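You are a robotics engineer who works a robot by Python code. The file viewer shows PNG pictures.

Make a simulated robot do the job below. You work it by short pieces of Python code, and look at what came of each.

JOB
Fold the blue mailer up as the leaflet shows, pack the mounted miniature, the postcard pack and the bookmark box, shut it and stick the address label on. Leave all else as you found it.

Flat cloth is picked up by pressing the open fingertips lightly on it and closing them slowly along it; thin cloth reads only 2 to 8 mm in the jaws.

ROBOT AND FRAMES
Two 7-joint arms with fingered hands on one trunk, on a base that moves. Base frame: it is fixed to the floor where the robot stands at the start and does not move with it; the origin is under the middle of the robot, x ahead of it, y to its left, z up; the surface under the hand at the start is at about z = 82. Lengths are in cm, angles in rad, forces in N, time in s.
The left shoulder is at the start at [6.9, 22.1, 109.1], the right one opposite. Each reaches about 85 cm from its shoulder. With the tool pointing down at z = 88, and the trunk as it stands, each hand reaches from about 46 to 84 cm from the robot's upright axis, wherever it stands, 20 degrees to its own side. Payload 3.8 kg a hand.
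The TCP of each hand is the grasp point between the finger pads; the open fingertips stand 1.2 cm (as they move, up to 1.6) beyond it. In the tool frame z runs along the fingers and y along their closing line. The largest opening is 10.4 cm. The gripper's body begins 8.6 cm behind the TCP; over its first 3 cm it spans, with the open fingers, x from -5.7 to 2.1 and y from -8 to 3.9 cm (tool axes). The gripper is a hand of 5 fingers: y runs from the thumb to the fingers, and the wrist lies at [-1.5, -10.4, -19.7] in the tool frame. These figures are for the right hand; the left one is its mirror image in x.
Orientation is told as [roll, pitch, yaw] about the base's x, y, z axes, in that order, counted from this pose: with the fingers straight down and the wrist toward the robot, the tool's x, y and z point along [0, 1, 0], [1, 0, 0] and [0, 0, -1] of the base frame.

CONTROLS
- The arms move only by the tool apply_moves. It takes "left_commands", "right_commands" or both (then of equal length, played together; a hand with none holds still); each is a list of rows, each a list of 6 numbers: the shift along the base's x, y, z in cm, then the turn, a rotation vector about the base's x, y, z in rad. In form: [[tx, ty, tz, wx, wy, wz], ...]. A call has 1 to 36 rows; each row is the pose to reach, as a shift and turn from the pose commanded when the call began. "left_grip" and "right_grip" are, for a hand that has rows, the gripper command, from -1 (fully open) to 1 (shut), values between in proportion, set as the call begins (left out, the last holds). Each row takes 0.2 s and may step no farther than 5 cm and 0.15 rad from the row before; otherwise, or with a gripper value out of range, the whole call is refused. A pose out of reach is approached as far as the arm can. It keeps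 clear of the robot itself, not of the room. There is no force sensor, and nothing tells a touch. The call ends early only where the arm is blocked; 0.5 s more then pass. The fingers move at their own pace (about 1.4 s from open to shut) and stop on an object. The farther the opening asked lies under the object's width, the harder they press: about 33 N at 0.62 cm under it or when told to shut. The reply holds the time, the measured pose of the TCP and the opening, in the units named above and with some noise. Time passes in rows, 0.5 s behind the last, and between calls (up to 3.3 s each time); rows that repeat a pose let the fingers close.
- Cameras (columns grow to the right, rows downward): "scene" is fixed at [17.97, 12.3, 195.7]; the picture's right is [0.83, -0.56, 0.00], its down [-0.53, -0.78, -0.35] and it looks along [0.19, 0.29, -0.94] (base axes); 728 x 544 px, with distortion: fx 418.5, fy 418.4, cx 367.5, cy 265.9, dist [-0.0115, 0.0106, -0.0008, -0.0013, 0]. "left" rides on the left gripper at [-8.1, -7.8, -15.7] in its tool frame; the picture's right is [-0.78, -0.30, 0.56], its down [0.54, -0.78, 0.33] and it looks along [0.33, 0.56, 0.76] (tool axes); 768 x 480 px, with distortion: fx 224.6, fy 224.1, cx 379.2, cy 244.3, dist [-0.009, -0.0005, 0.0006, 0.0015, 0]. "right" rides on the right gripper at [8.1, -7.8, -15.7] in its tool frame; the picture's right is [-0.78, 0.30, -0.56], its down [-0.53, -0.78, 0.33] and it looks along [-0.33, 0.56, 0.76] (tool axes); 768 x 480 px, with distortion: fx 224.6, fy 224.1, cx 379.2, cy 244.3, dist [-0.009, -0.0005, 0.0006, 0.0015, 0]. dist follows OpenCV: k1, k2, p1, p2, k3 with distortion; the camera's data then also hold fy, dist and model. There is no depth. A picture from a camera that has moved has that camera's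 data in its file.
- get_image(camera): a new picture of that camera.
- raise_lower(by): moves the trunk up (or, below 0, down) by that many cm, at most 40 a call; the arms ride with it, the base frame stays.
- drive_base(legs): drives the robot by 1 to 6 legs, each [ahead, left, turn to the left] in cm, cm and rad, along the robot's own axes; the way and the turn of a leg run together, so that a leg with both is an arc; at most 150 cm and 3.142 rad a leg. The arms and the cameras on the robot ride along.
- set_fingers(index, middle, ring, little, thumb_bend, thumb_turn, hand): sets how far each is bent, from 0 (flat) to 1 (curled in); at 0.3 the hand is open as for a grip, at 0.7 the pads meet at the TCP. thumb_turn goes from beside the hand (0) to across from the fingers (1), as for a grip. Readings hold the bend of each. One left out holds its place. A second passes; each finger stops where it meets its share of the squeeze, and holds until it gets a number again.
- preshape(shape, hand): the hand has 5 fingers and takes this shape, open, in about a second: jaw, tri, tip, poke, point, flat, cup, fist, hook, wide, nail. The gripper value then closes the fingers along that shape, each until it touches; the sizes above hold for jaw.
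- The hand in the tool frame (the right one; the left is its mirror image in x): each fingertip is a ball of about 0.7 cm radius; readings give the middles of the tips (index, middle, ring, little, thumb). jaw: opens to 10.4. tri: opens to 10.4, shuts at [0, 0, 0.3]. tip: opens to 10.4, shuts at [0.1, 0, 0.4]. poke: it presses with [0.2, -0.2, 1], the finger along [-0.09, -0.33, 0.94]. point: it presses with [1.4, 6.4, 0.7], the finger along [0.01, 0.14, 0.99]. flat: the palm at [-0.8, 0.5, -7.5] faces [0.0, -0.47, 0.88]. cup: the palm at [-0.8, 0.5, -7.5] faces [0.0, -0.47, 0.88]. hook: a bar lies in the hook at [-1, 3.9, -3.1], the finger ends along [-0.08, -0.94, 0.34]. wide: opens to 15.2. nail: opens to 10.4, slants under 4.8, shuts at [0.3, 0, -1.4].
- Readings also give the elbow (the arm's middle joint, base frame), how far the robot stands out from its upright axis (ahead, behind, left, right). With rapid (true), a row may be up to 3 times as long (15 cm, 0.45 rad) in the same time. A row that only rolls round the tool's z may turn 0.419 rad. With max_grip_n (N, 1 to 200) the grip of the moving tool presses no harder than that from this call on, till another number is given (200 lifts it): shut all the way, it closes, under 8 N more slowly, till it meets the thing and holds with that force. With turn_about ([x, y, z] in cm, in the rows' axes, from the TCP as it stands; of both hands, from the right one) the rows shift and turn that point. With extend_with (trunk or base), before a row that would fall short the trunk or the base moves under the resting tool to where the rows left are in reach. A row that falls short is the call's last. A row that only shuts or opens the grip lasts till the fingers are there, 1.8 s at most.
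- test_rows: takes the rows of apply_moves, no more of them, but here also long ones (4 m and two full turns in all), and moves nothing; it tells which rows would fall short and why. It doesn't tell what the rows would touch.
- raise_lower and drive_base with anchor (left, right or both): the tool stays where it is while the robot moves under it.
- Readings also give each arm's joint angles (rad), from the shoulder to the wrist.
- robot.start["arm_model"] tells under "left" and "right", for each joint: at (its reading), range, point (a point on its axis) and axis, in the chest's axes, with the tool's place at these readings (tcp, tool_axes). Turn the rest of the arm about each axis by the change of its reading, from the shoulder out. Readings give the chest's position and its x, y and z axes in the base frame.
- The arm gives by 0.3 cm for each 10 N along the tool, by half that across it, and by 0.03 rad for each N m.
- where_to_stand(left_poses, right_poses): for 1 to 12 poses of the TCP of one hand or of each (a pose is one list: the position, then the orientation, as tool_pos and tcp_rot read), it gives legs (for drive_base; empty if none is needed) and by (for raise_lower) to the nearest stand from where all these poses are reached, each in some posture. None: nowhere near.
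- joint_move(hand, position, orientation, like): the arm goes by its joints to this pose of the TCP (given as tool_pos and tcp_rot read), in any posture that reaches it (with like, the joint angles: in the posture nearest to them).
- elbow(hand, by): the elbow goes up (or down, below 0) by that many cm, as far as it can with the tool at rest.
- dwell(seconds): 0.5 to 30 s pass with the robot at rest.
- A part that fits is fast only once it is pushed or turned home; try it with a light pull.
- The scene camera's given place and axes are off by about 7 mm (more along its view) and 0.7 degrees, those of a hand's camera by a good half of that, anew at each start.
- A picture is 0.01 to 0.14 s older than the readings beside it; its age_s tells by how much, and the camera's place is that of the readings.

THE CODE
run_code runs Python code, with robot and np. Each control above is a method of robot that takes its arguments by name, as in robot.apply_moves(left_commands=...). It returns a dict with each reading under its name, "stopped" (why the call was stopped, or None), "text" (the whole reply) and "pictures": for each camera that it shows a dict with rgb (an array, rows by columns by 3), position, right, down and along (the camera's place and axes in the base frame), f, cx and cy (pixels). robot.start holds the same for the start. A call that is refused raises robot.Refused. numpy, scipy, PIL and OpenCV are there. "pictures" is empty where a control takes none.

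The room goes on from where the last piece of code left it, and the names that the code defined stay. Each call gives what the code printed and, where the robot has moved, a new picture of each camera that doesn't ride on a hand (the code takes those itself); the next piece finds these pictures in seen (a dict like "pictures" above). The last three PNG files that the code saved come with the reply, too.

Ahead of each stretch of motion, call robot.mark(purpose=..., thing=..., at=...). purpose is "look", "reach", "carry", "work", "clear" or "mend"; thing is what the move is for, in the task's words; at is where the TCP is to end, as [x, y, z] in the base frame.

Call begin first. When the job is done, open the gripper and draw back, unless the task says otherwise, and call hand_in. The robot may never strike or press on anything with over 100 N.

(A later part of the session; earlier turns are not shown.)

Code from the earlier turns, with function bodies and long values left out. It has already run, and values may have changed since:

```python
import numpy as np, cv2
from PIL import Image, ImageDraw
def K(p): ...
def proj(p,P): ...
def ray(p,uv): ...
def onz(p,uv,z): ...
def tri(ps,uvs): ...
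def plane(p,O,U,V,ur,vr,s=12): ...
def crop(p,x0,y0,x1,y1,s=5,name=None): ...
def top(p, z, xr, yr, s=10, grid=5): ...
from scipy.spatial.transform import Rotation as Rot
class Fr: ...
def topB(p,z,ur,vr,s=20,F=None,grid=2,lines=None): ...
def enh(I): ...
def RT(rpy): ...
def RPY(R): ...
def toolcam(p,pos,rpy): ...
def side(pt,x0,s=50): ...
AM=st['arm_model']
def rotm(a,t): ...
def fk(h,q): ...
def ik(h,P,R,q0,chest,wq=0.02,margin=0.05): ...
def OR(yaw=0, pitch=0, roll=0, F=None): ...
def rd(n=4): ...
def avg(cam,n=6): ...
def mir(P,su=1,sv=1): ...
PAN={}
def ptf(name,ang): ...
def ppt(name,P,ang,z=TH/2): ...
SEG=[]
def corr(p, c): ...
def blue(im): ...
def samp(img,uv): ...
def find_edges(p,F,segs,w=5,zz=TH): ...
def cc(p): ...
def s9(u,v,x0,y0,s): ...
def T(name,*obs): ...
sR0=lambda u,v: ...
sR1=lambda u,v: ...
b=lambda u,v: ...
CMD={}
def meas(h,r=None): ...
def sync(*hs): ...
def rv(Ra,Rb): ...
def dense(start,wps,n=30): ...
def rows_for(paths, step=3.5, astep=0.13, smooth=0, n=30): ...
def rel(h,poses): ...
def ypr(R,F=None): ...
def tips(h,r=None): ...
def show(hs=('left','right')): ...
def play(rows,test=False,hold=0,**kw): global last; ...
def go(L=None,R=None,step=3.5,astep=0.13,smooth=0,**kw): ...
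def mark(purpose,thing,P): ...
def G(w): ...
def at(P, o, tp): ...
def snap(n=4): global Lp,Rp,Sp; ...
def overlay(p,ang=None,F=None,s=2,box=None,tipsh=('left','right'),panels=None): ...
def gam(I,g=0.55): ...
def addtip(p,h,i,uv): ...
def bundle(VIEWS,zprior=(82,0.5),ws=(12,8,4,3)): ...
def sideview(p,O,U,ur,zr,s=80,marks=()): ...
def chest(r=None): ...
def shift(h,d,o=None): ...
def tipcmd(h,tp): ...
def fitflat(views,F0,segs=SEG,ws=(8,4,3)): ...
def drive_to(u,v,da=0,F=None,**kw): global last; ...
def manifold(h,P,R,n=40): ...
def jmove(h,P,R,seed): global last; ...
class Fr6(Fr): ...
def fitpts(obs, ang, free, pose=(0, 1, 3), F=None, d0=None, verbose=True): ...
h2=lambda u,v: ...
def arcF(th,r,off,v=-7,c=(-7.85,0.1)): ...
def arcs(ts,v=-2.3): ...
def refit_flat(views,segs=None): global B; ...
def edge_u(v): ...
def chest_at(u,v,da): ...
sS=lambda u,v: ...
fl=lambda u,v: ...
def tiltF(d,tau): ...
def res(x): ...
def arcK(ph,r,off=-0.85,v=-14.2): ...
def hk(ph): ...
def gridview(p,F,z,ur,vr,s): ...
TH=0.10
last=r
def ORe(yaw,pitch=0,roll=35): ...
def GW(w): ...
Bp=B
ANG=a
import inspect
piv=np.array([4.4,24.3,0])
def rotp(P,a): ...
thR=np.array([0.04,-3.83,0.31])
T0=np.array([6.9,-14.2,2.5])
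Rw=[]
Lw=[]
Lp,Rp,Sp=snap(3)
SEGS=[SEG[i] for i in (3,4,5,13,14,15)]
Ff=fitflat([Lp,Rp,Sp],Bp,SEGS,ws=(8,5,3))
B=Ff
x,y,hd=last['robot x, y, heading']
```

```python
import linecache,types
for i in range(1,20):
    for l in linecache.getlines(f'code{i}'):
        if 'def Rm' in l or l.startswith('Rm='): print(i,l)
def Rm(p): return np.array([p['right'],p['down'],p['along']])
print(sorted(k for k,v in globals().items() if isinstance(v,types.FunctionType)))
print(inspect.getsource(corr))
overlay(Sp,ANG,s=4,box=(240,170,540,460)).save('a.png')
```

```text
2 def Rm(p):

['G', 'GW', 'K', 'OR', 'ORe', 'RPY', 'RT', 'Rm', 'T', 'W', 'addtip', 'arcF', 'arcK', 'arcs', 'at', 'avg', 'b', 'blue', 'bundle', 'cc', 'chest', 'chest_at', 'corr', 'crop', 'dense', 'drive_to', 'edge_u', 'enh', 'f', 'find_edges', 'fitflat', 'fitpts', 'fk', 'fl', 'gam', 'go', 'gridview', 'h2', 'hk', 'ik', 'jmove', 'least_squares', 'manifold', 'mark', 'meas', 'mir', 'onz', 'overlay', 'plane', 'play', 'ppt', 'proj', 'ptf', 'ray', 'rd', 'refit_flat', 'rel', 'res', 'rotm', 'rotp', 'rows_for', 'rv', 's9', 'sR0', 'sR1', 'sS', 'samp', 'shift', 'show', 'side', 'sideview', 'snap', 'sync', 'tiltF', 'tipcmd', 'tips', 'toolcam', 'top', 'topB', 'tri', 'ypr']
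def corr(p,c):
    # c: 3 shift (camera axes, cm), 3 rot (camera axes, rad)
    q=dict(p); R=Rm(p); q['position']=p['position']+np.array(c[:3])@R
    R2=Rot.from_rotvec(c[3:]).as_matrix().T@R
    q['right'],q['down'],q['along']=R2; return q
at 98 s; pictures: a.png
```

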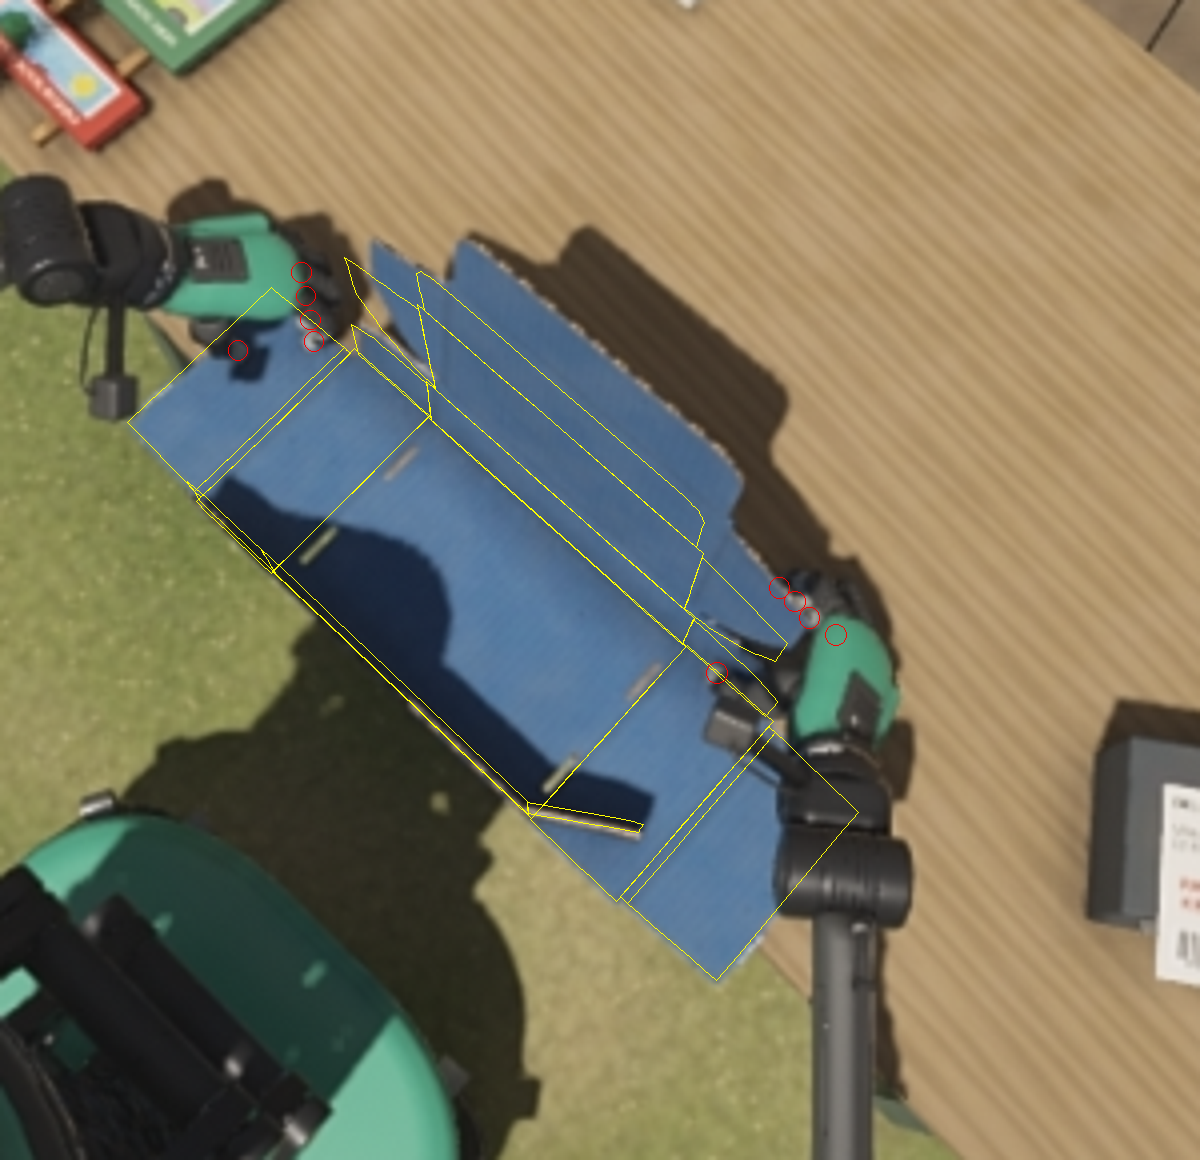

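```python
def tipsT(w,shape='jaw'):
    # approximate fingertip centres (right hand, tool frame) for an opening
    sh=np.array([[0.6,0.7,0.4],[-1.1,0.7,0.4],[-2.7,0.8,0],[-4.2,1,-1.2],[0,-0.8,0.3]])
    op=np.array([[0.6,5.9,0.3],[-1.1,5.9,0.4],[-2.8,6,0],[-4.3,5.7,-1.9],[0,-6,0.2]])
    wd=np.array([[0.57,8.22,-1.44],[-1.1,8.3,-1.3],[-2.8,8.3,-1.8],[-4.3,7.6,-3.8],[0.05,-8.32,-1.37]])
    if w<=10.4: return sh+(op-sh)*w/10.4
    return op+(wd-op)*(w-10.4)/4.8
def handS(h,tp):
    # tp: fingertips in the tool frame of the RIGHT hand convention; returns spheres (tool frame of hand h)
    S=[]
    def chain(pts,rs,tag):
        for i in range(len(pts)-1):
            for t in np.linspace(0,1,4)[:-1]: S.append((*(pts[i]+(pts[i+1]-pts[i])*t),rs[i]+(rs[i+1]-rs[i])*t,tag))
        S.append((*pts[-1],rs[-1],tag+0.5))
    for i,(x,zm) in enumerate([(1.1,-6.9),(-0.9,-6.8),(-2.9,-7.1),(-4.7,-7.8)]):
        m=np.array([x,3.0,zm]); c=tp[i]-m; L_=np.linalg.norm(c); n=np.array([0,c[2],-c[1]])/np.hypot(c[1],c[2])
        Lf=8.7 if i<3 else 7.6; bl=np.sqrt(max(0.05,Lf**2-L_**2))*0.4
        chain([m,m+0.47*c+bl*n,m+0.8*c+0.65*bl*n,tp[i]],[1.0,0.85,0.75,0.7],i)
    m=np.array([0.2,-3.4,-9.0]); c=tp[4]-m; n=np.array([0,-c[2],c[1]])/np.hypot(c[1],c[2])
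    chain([m,m+0.45*c+0.8*n,m+0.76*c+0.7*n,tp[4]],[1.8,1.45,0.9,0.7],4)
    for x in (0.6,-1.8,-4.2):
        for t in (0,1,2,3): S.append((x,1.8-2.2*t,-8.4-1.3*t,1.5+0.12*t,5))
    S+= [(-1.5,-6.6,-14,3.2,6),(-1.5,-8.5,-16.8,3.4,6),(-1.5,-10.4,-19.7,4.0,6),(8.1,-7.8,-16.6,2.0,7),(5,-8,-16.6,0.9,7)]
    S=np.array(S)
    if h=='left': S[:,0]*=-1
    return S
def curT(h,r=None):
    t=np.array((r or last)[h+'_fingertips'],float).copy()
    if h=='left': t[:,0]*=-1
    return t
def drawS(I,p,h,s,box):
    q=cc(p); d=ImageDraw.Draw(I); P,R_=meas(h,p['rd']); S=handS(h,curT(h,p['rd']))
    for x in S:
        X=P+R_@x[:3]; dep=(X-q['position'])@q['along']
        if dep<3: continue
        uv=proj(q,X)[0]; rr=x[3]*q['f']/dep*s; u=(uv[0]-box[0]+.5)*s; v=(uv[1]-box[1]+.5)*s
        d.ellipse([u-rr,v-rr,u+rr,v+rr],outline=(255,128,0))
    return I
bx=(260,200,500,420)
I=crop(Sp,*bx,6); drawS(I,Sp,'left',6,bx); drawS(I,Sp,'right',6,bx); I.save('a.png')
bx=(0,0,768,480)
I=crop(Rp,*bx,2); drawS(I,Rp,'left',2,bx); drawS(I,Rp,'right',2,bx); I.save('b.png')
I=crop(Lp,*bx,2); drawS(I,Lp,'left',2,bx); I.save('c.png')
```

```text
at 98 s; pictures: a.png, b.png, c.png
```

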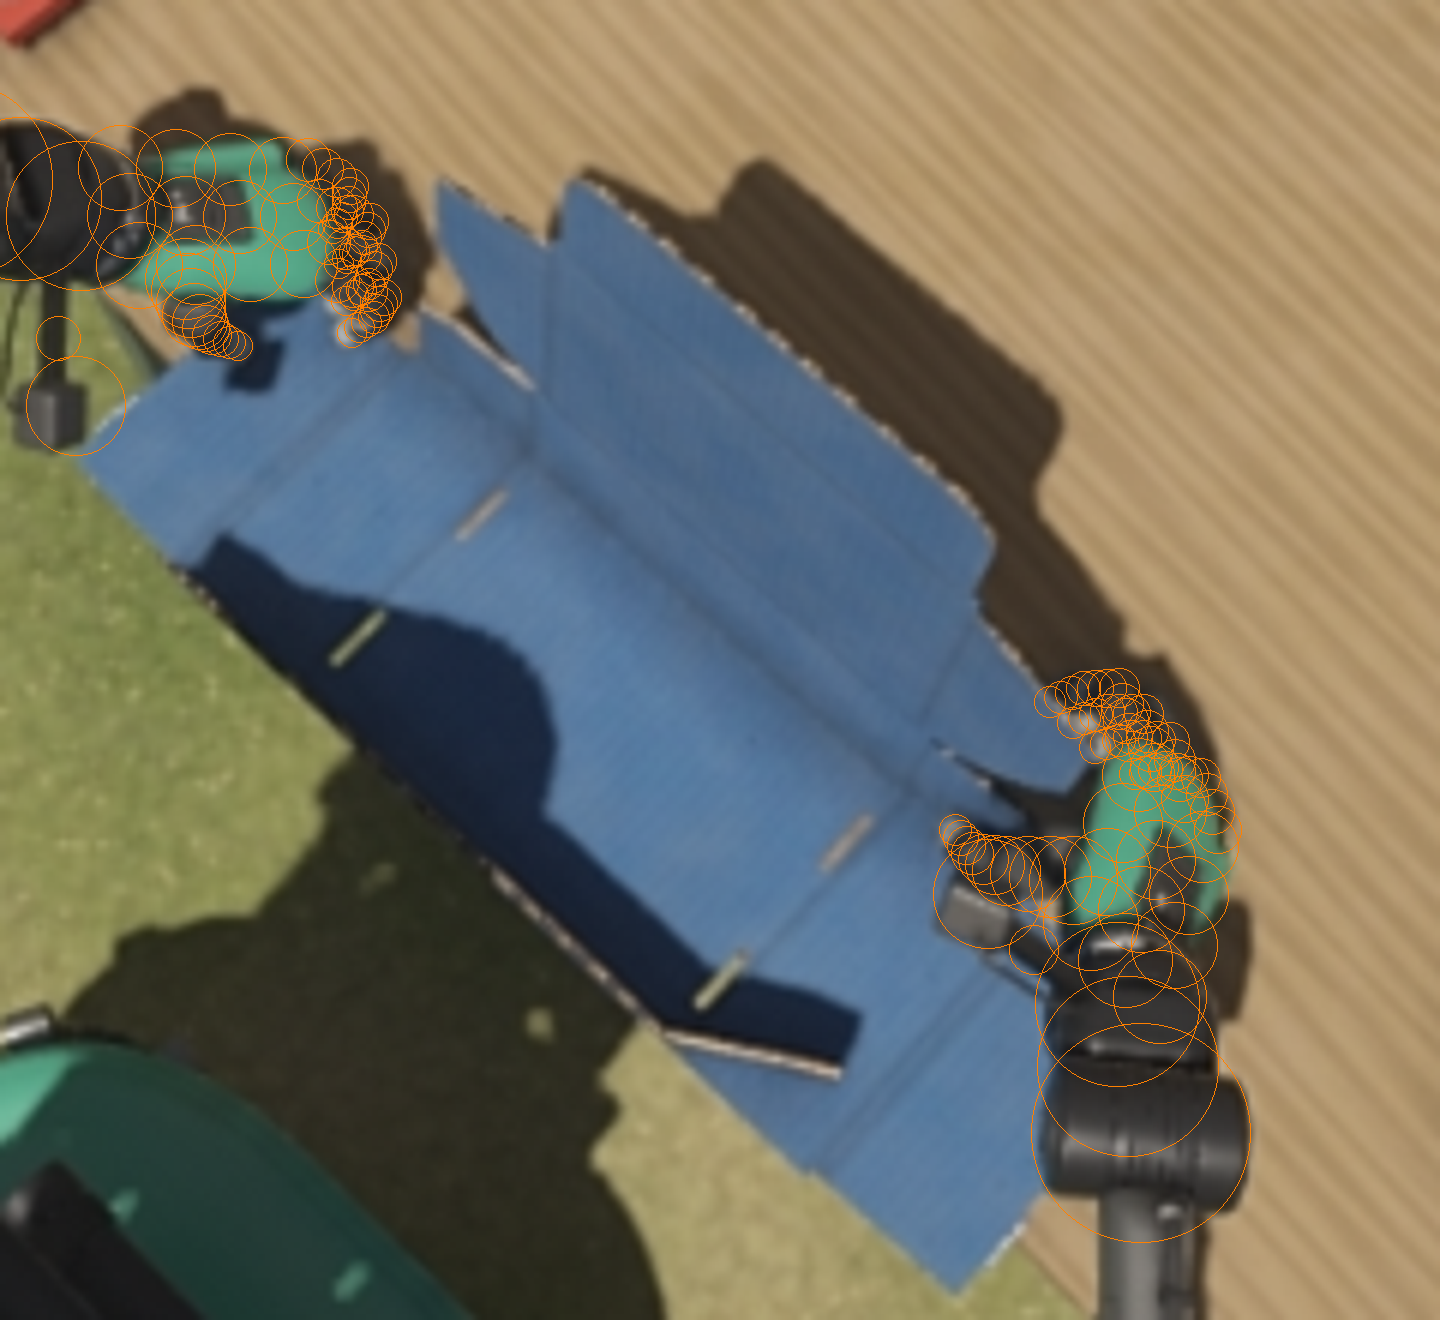

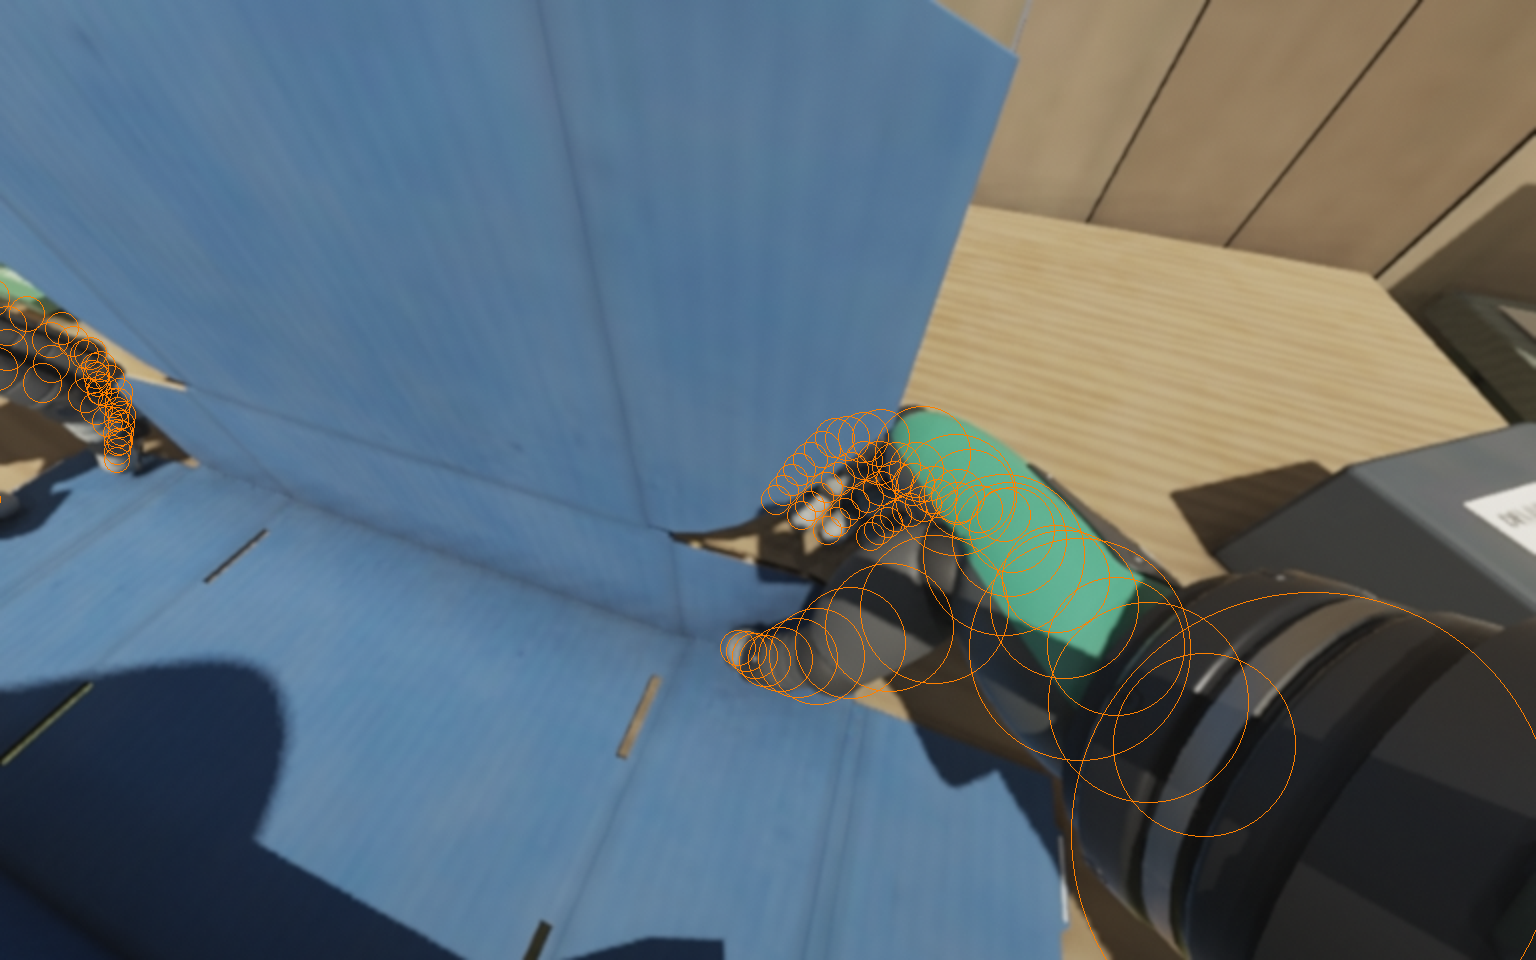

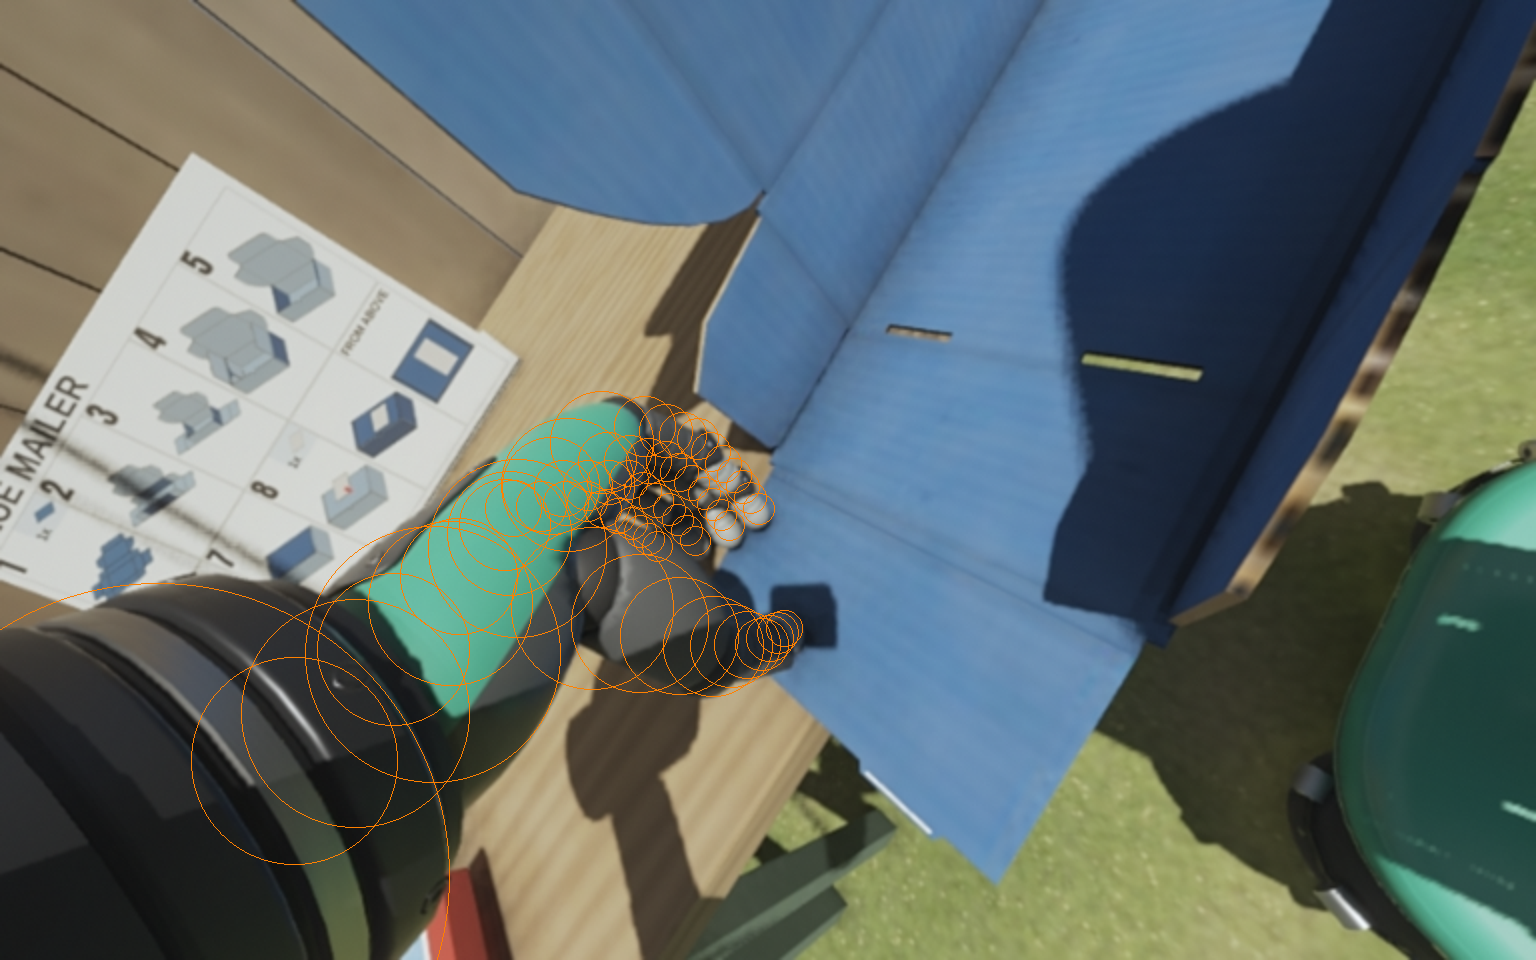

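```python
from matplotlib.path import Path as _P
```

```text
Traceback (most recent call last):
  File "code69", line 1, in <module>
    from matplotlib.path import Path as _P
ModuleNotFoundError: No module named 'matplotlib'
at 98 s; pictures: none, as the robot has not moved
```

```python
def pdist(X,name,ang):
    R_,t=ptf(name,ang); Q=(X-t)@R_; poly=np.array(PAN[name][3],float); z=Q[:,2]-TH/2; xy=Q[:,:2]
    A=poly; Bq=np.roll(poly,-1,0); D=Bq-A
    tt=np.clip(((xy[:,None]-A)*D).sum(2)/(D*D).sum(1),0,1); d2=np.linalg.norm(xy[:,None]-(A+tt[...,None]*D),axis=2).min(1)
    cr=D[:,0]*(xy[:,None,1]-A[:,1])-D[:,1]*(xy[:,None,0]-A[:,0]); ins=(cr>=-1e-9).all(1)|(cr<=1e-9).all(1)
    return np.hypot(np.where(ins,0,d2),z)-0.135
TAGN={0:'idx',0.5:'IDXtip',1:'mid',1.5:'MIDtip',2:'ring',2.5:'RINGtip',3:'lit',3.5:'LITtip',4:'thumb',4.5:'THUMBtip',5:'palm',6:'wrist',7:'cam'}
def sph(h,P,o,w):
    S=handS(h,tipsT(w) if np.isscalar(w) else w); return np.array(P,float)+S[:,:3]@(B.R.T@o).T,S[:,3],S[:,4]
def clr(h,P,o,w,ang=None,thr=1.0,skip=()):
    ang=ANG if ang is None else ang; X,r_,tg=sph(h,P,o,w); out=[]
    for k in PAN:
        if k in skip: continue
        d=pdist(X,k,ang)-r_; i=d.argmin()
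        if d[i]<thr: out.append(f"{k}:{TAGN[tg[i]]} {d[i]:.2f}")
    i=(X[:,2]-r_).argmin()
    if X[i,2]-r_[i]<0.6: out.append(f"z:{TAGN[tg[i]]} {X[i,2]-r_[i]+0.1:.2f}")
    return out
def hh(PL,oL,wL,PR,oR,wR):
    X,r1,t1=sph('left',PL,oL,wL); Y,r2,t2=sph('right',PR,oR,wR)
    D=np.linalg.norm(X[:,None]-Y,axis=2)-r1[:,None]-r2; i,j=np.unravel_index(D.argmin(),D.shape); return round(D[i,j],1),TAGN[t1[i]],TAGN[t2[j]]
def chk(L=None,R=None,wL=None,wR=None,ang=None,thr=0.8,skip=(),step=3.5,astep=0.13,smooth=0):
    paths={}
    if L: paths['left']=[(B.w(p),o) for p,o in L]
    if R: paths['right']=[(B.w(p),o) for p,o in R]
    rows=rows_for(paths,step,astep,smooth); n=len(next(iter(rows.values())))
    ws={'left':wL,'right':wR}; qs={h:last[h+'_joint angles'] for h in rows}
    for i in range(n):
        s=f'{i:2d} '; st={}
        for h in ('left','right'):
            P,o=rows[h][i] if h in rows else CMD[h]; w=ws[h]
            if w is None: w=curT(h)
            elif callable(w): w=w(i)
            st[h]=(B.l(P),o,w)
            if h in rows:
                qs[h],e,_=ik(h,P,o,qs[h],chest())
                s+=f"{h[0].upper()}{np.round(B.l(P),1)} {'IK%.1f'%e if e>0.3 else ''} {clr(h,B.l(P),o,w,ang(i) if callable(ang) else ang,thr,skip)}  "
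        d=hh(*st['left'],*st['right'])
        print(s,d if d[0]<4 else '')
    for h in rows: print(h,np.round(qs[h],2))
PINL=(np.array([1.0,2.5,1.35]),OR(-85,0,8))
Lw=[((2.5,25.5,3.6),OR(-58,0,4)),((1,22,4.2),OR(-82,0,8)),((1,12,4.2),OR(-85,0,8)),((1,4,3.8),OR(-85,0,8)),((1,2.5,2.2),OR(-85,0,8))]
Rw=[((8.8,-16.5,3.1),OR(0,4,35)),((6.5,-20,3.2),OR(-1,6,35)),((3,-21,3.2),OR(-3,8,35)),((1.5,-19,3.2),OR(-5,8,35)),((1.5,-16,3.1),OR(-5,8,35))]
chk(Lw,Rw,wL=lambda i:min(7,4+1.5*i),wR=lambda i:min(15.2,5.6+1.5*i),smooth=8)
```

```text
0 L[ 3.6 24.4  2. ]  ['Il:MIDtip 0.78']  R[ 10.5 -15.4   3. ]  ['Ker:THUMBtip 0.09']   
 1 L[ 3.2 24.8  2.6]  []  R[  9.8 -15.8   3. ]  []   
 2 L[ 2.7 25.2  3.2]  []  R[  9.2 -16.3   3.1]  []   
 3 L[ 2.3 24.9  3.6]  []  R[  8.5 -17.    3.1]  []   
 4 L[ 1.9 24.   3.9]  []  R[  7.8 -18.    3.1]  []   
 5 L[ 1.4 23.   4. ]  []  R[  7.1 -19.    3.2]  []   
 6 L[ 1.1 21.4  4.2]  []  R[  6.4 -19.9   3.2]  []   
 7 L[ 1.  18.1  4.2]  []  R[  5.1 -20.4   3.2]  []   
 8 L[ 1.  14.7  4.2]  []  R[  3.9 -20.7   3.2]  []   
 9 L[ 1.  11.3  4.2]  []  R[  2.9 -20.7   3.2]  []   
10 L[1. 8. 4.]  []  R[  2.2 -20.    3.2]  []   
11 L[1.  4.7 3.8]  []  R[  1.6 -19.    3.2]  []   
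12 L[1.  2.5 2.2]  []  R[  1.5 -16.    3.1]  ['Fer:thumb 0.61', 'Ker:mid 0.20']   
left [ 0.9   0.59 -0.99  1.67  1.26 -1.11 -0.74]
right [ 0.51  1.15 -0.88  2.05  0.49 -0.51  1.41]
at 98 s; pictures: none, as the robot has not moved
```

```python
def pushang(h,P,o,w,name,a0,ang=None,amax=179,da=0.5):
    ang=dict(ANG if ang is None else ang); X,r_,tg=sph(h,P,o,w); a=a0; who=None
    while a<amax:
        ang[name]=a; d=pdist(X,name,ang)-r_
        if d.min()>=0: break
        i=d.argmin(); R_,t=ptf(name,ang); who=(TAGN[tg[i]],np.round((X[i]-t)@R_,1)[:2]); a+=da
    return a,who
def simears(h,seq,aF,aK):
    nF,nK=('Fer','Ker') if h=='right' else ('Fel','Kel')
    prev=None
    for P,yp,w in seq:
        for t in (np.linspace(0,1,9)[1:] if prev else [1]):
            Pi=np.array(P) if not prev else np.array(prev[0])*(1-t)+np.array(P)*t
            yi=np.array(yp) if not prev else np.array(prev[1])*(1-t)+np.array(yp)*t
            wi=w if not prev else prev[2]*(1-t)+w*t
            aF,wF=pushang(h,Pi,OR(*yi),wi,nF,aF); aK,wK=pushang(h,Pi,OR(*yi),wi,nK,aK)
        prev=(P,yp,w); an=dict(ANG); an[nF]=aF; an[nK]=aK
        print(P,yp,w,'F',aF,wF,'K',aK,wK,clr(h,P,OR(*yp),w,an,0.8,(nF,nK)))
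seq=[((1.5,-16,3.1),(-5,8,35),15.2),((1.5,-16,3.1),(-5,8,35),12),((1.3,-16,3.1),(-6,8,35),9.5),((1.0,-15.5,3.1),(-7,8,35),7.5),((0.6,-14.7,3.1),(-7,8,35),5.6),((0.2,-13,3.1),(-5,8,35),5.6),((0,-11,3.1),(-5,8,35),5.6),((0,-9,3.1),(-5,8,35),5.6),((0,-8,3.1),(-5,8,35),5.6),((0,-7.5,3.1),(-5,8,35),5.6)]
simears('right',seq,33,0)
print(hh(PINL[0],PINL[1],7,(0,-7.5,3.1),OR(-5,8,35),5.6))
an=dict(ANG,Fer=143,Ker=143); print(clr('left',PINL[0],PINL[1],7,an,2))
```

```text
(1.5, -16, 3.1) (-5, 8, 35) 15.2 F 33 None K 0 None []
(1.5, -16, 3.1) (-5, 8, 35) 12 F 45.5 ('THUMBtip', array([-10.1, -16.3])) K 12.0 ('idx', array([ 14.6, -17.6])) []
(1.3, -16, 3.1) (-6, 8, 35) 9.5 F 56.5 ('THUMBtip', array([ -9.8, -16.8])) K 27.0 ('IDXtip', array([ 11.6, -16. ])) []
(1.0, -15.5, 3.1) (-7, 8, 35) 7.5 F 65.5 ('THUMBtip', array([ -9.9, -17.1])) K 46.0 ('IDXtip', array([ 11.5, -16. ])) []
(0.6, -14.7, 3.1) (-7, 8, 35) 5.6 F 74.5 ('THUMBtip', array([-10. , -17.2])) K 66.5 ('IDXtip', array([ 11.3, -16.3])) []
(0.2, -13, 3.1) (-5, 8, 35) 5.6 F 92.5 ('THUMBtip', array([-10.1, -16.3])) K 91.5 ('IDXtip', array([ 11.3, -16. ])) []
(0, -11, 3.1) (-5, 8, 35) 5.6 F 118.5 ('THUMBtip', array([-10.1, -16.3])) K 117.5 ('IDXtip', array([ 11.3, -16.3])) []
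(0, -9, 3.1) (-5, 8, 35) 5.6 F 139.0 ('thumb', array([-11.8, -15.7])) K 137.0 ('idx', array([ 12.7, -16. ])) []
(0, -8, 3.1) (-5, 8, 35) 5.6 F 149.5 ('thumb', array([-14.2, -14.7])) K 145.0 ('idx', array([ 12.7, -16.7])) []
(0, -7.5, 3.1) (-5, 8, 35) 5.6 F 154.5 ('thumb', array([-14.2, -15. ])) K 148.5 ('idx', array([ 12.7, -17. ])) []
(np.float64(3.1), 'ring', 'IDXtip')
['base:IDXtip 0.05', 'K:LITtip 1.64', 'L:lit 1.78', 'z:IDXtip 0.34']
at 98 s; pictures: none, as the robot has not moved
```

```python
Lw=[((2.5,25.5,3.6),OR(-58,0,4)),((1,22,4.2),OR(-82,0,8)),((1,12,4.2),OR(-85,0,8)),((1,4.5,3.8),OR(-85,0,8)),((1,2.7,2.6),OR(-85,0,8)),((1,2.7,0.75),OR(-85,0,8))]
Rw=[((8.8,-16.5,3.1),OR(0,4,35)),((6.5,-20,3.2),OR(-1,6,35)),((3.5,-21,3.2),OR(-3,8,35)),((2.0,-20.5,3.2),OR(-5,8,35)),((1.6,-19.5,3.2),OR(-5,8,35)),((1.6,-18.5,3.2),OR(-5,8,35))]
mark('reach','blue mailer',Rw[-1][0])
r=go(Lw,Rw,step=[3,3,3.5,3.5,2,0.9],smooth=5,left_grip=G(7),right_grip=-1)
show()
Lp,Rp,Sp=snap(3)
Ff=fitflat([Lp,Rp,Sp],B,SEGS,ws=(8,5,3)); print(np.round(B.l(Ff.o),2),np.degrees(Ff.a-B.a))
overlay(Sp,ANG,s=4,box=(240,170,540,460)).save('a.png')
overlay(Rp,ANG,s=2).save('b.png')
overlay(Lp,ANG,s=2).save('c.png')
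```

```text
["left joints allow a turn about the tool's z of: [2.443, -2.443]", "right joints allow a turn about the tool's z of: [2.443, -0.349]"]
left: tcp [0.89 2.58 1.4 ] ypr [-84.9   0.6   8.2] dev [-0.11 -0.12  0.65] [-0.011 -0.004  0.002] w 6.75 idx [ 0.81 -1.67  0.98] mid [ 2.4  -1.52  1.22] thumb [0.63 6.85 1.06]
   bend [0.44, 0.43, 0.43, 0.44, 0.44, 1.0] q [0.735, 0.483, -0.773, 1.662, 1.136, -1.23, -0.82] elbow [-27.  33.  16.]
right: tcp [  1.48 -18.45   3.13] ypr [-5.1  7.9 35. ] dev [-0.12  0.05 -0.07] [ 0.     0.002 -0.001] w 15.18 idx [  9.34 -19.46   5.73] mid [  9.48 -20.7    4.77] thumb [ -6.93 -18.51   3.31]
   bend [0.14, 0.16, 0.13, 0.0, 0.0, 1.0] q [0.663, 1.26, -1.052, 2.037, 0.508, -0.403, 1.48] elbow [-36. -50.  27.]
[11, 14, 12] 0.7467781483732951
[-0.1  -0.27  0.  ] 0.3684921473102972
at 101 s; pictures: scene, a.png, b.png, c.png
```

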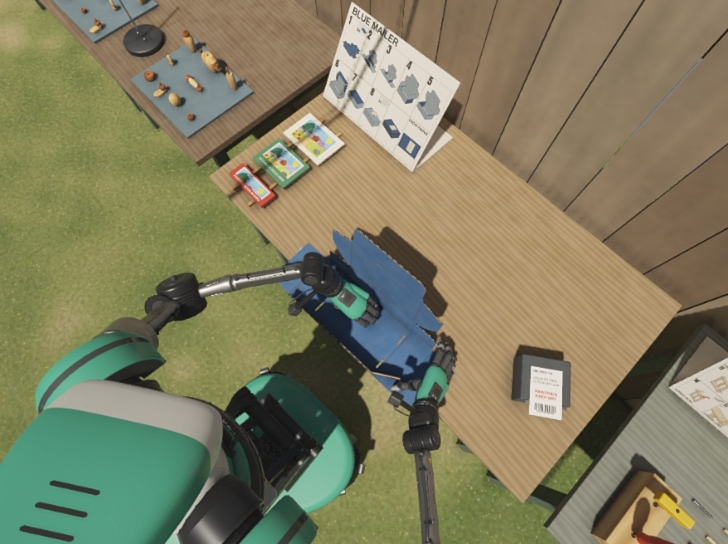

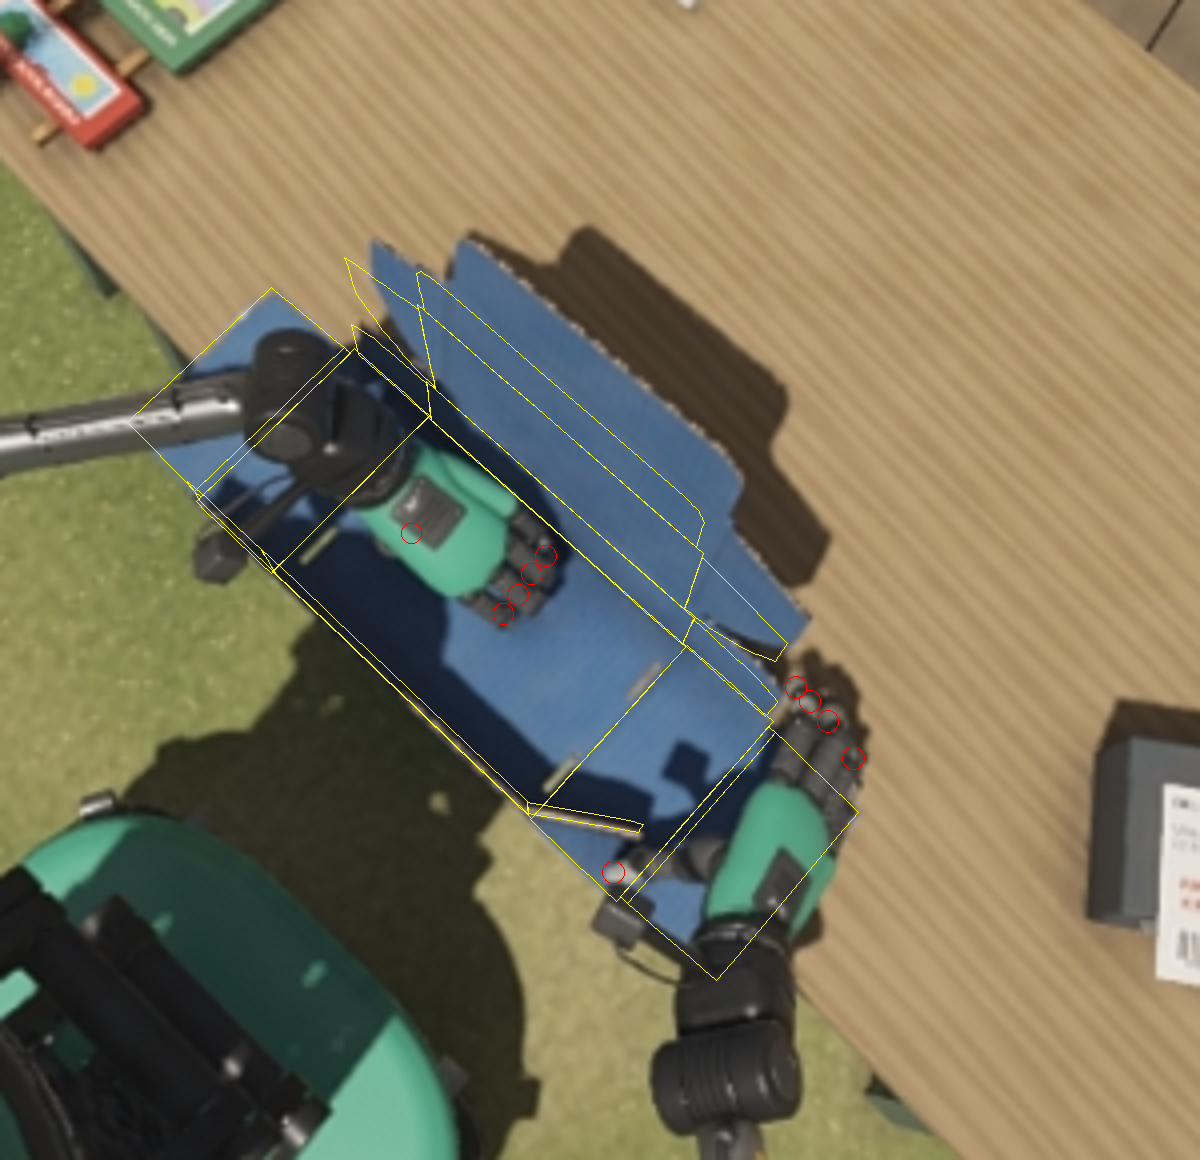

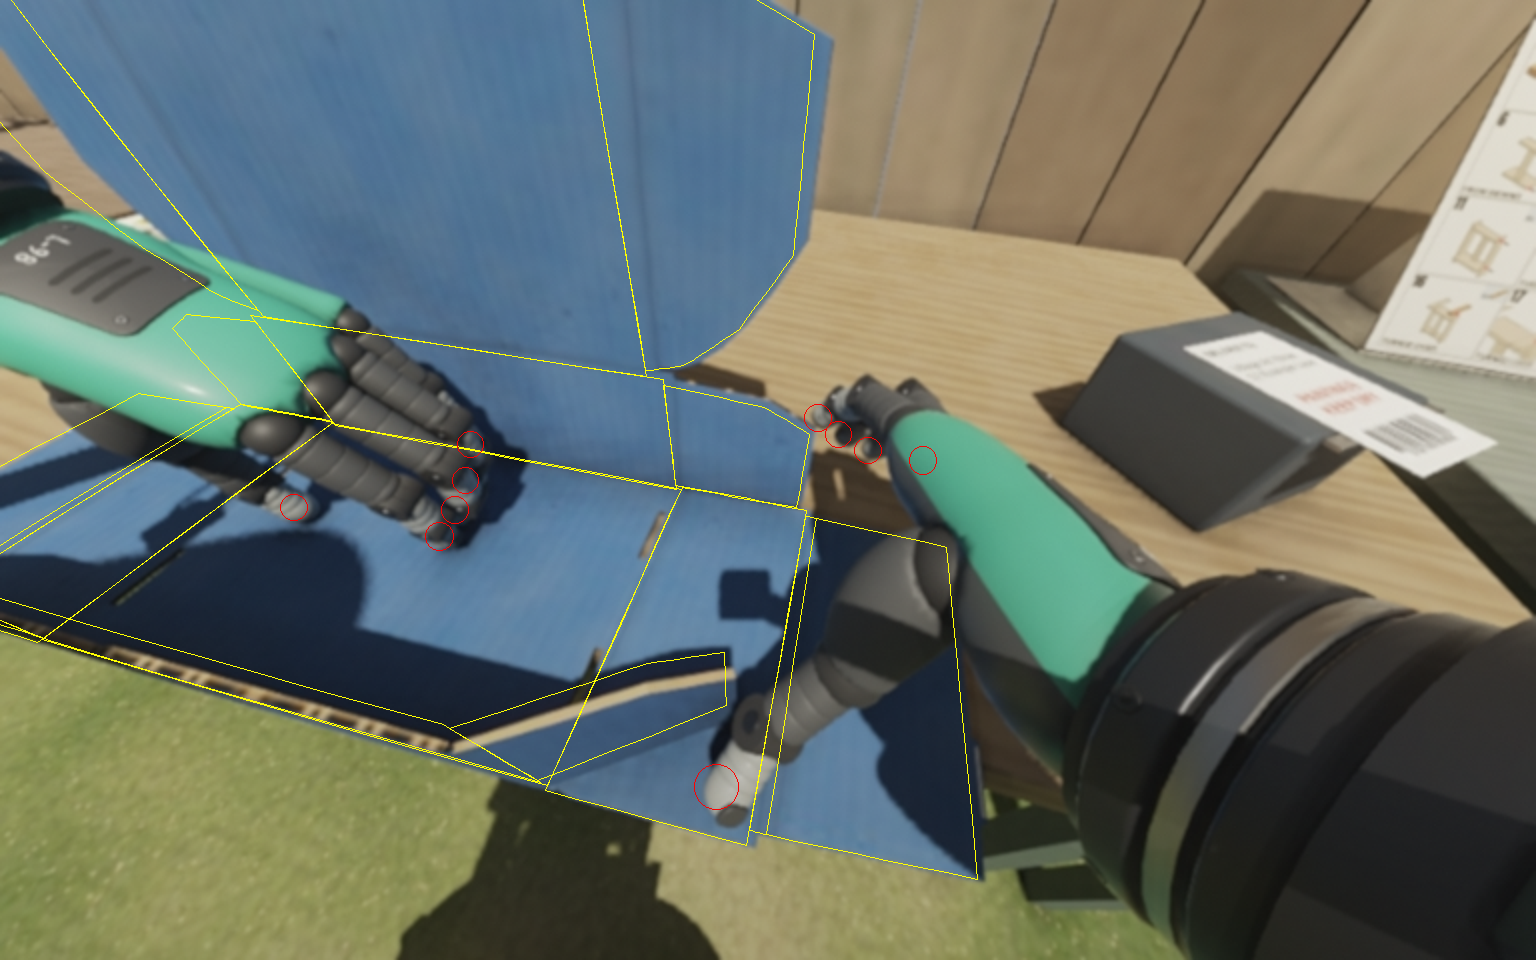

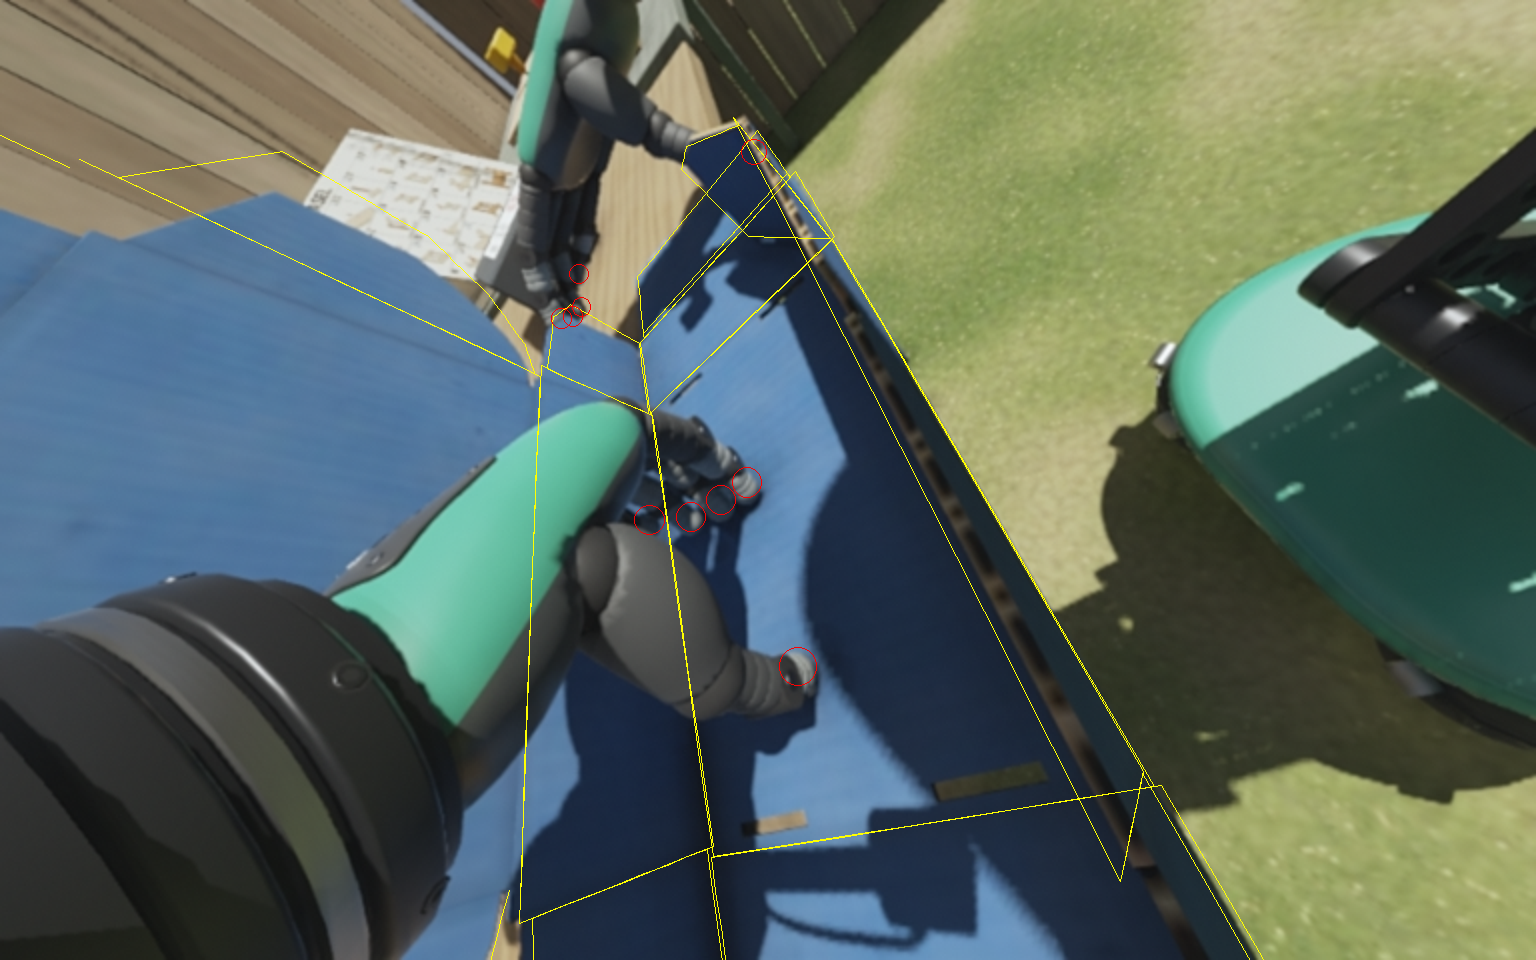

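```python
B=Ff
obs=[(Rp,'Dr',(21.7,-17.6),h2(810,240)),(Rp,'Dr',(27.4,-17.6),h2(833,42)),(Rp,'F',(-15.35,-11.88),h2(450,746)),(Rp,'Fer',(-13.55,-19.2),h2(733,675)),(Rp,'Ker',(14.7,-16.9),h2(768,399)),(Lp,'Dr',(27.4,-17.6),h2(92,232)),(Lp,'Dr',(21.7,-17.6),h2(275,192))]
obs=obs[:5]+[(Lp,'Dr',(27.4,-17.6),h2(275,192))]
_,A_=fitpts(obs,ANG,['F','K','L','Fer'],pose=())
ANG.update(A_)
mark('work','blue mailer',(0.6,-14.7,3.1))
r=go(None,[((1.6,-15.9,3.1),OR(-5,8,35))],step=1.5,right_grip=GW(14))
r=go(None,[((1.3,-15.8,3.1),OR(-6,8,35)),((1.0,-15.4,3.1),OR(-7,8,35))],step=0.3,right_grip=GW(8))
r=go(None,[((0.6,-14.6,3.1),OR(-7,8,35))],step=0.45,right_grip=GW(5.6))
show()
Lp,Rp,Sp=snap(3)
A_=dict(ANG,Fer=74,Ker=66)
overlay(Sp,A_,s=4,box=(240,170,540,460)).save('a.png')
overlay(Rp,A_,s=2).save('b.png')
overlay(Lp,A_,s=2).save('c.png')
```

```text
pose [0. 0. 0. 0. 0. 0.] {'F': 86.6, 'K': 82.1, 'L': 2.8, 'Fer': 29.9} res [-2.4  1.8 -1.6 -1.6 -2.6 -0.6  1.5 -0.4  2.1 -0.   0.8  0.9]
["right joints allow a turn about the tool's z of: [2.443, -0.349]"]
["right joints allow a turn about the tool's z of: [2.269, -5.934]"]
["right joints allow a turn about the tool's z of: [2.269, -5.934]"]
left: tcp [1.14 2.8  1.49] ypr [-85.2   0.7   8.1] dev [ 0.02 -0.16  0.74] [-0.013 -0.002  0.002] w 6.28 idx [ 1.   -1.1   1.14] mid [ 2.59 -1.31  1.36] thumb [0.82 6.55 1.2 ]
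   bend [0.45, 0.44, 0.43, 0.44, 0.48, 1.0] q [0.735, 0.483, -0.773, 1.662, 1.138, -1.23, -0.82] elbow [-26.  34.  16.]
right: tcp [  0.64 -14.72   3.14] ypr [-6.9  8.  35. ] dev [ 0.04 -0.12  0.04] [-0.001  0.001  0.001] w 14.35 idx [  7.82 -15.66   5.21] mid [  8.   -16.94   4.28] thumb [ -6.94 -14.37   2.81]
   bend [0.2, 0.2, 0.21, 0.13, 0.0, 1.0] q [0.588, 1.175, -0.995, 2.101, 0.342, -0.543, 1.599] elbow [-36. -48.  25.]
at 104 s; pictures: scene, a.png, b.png, c.png
```

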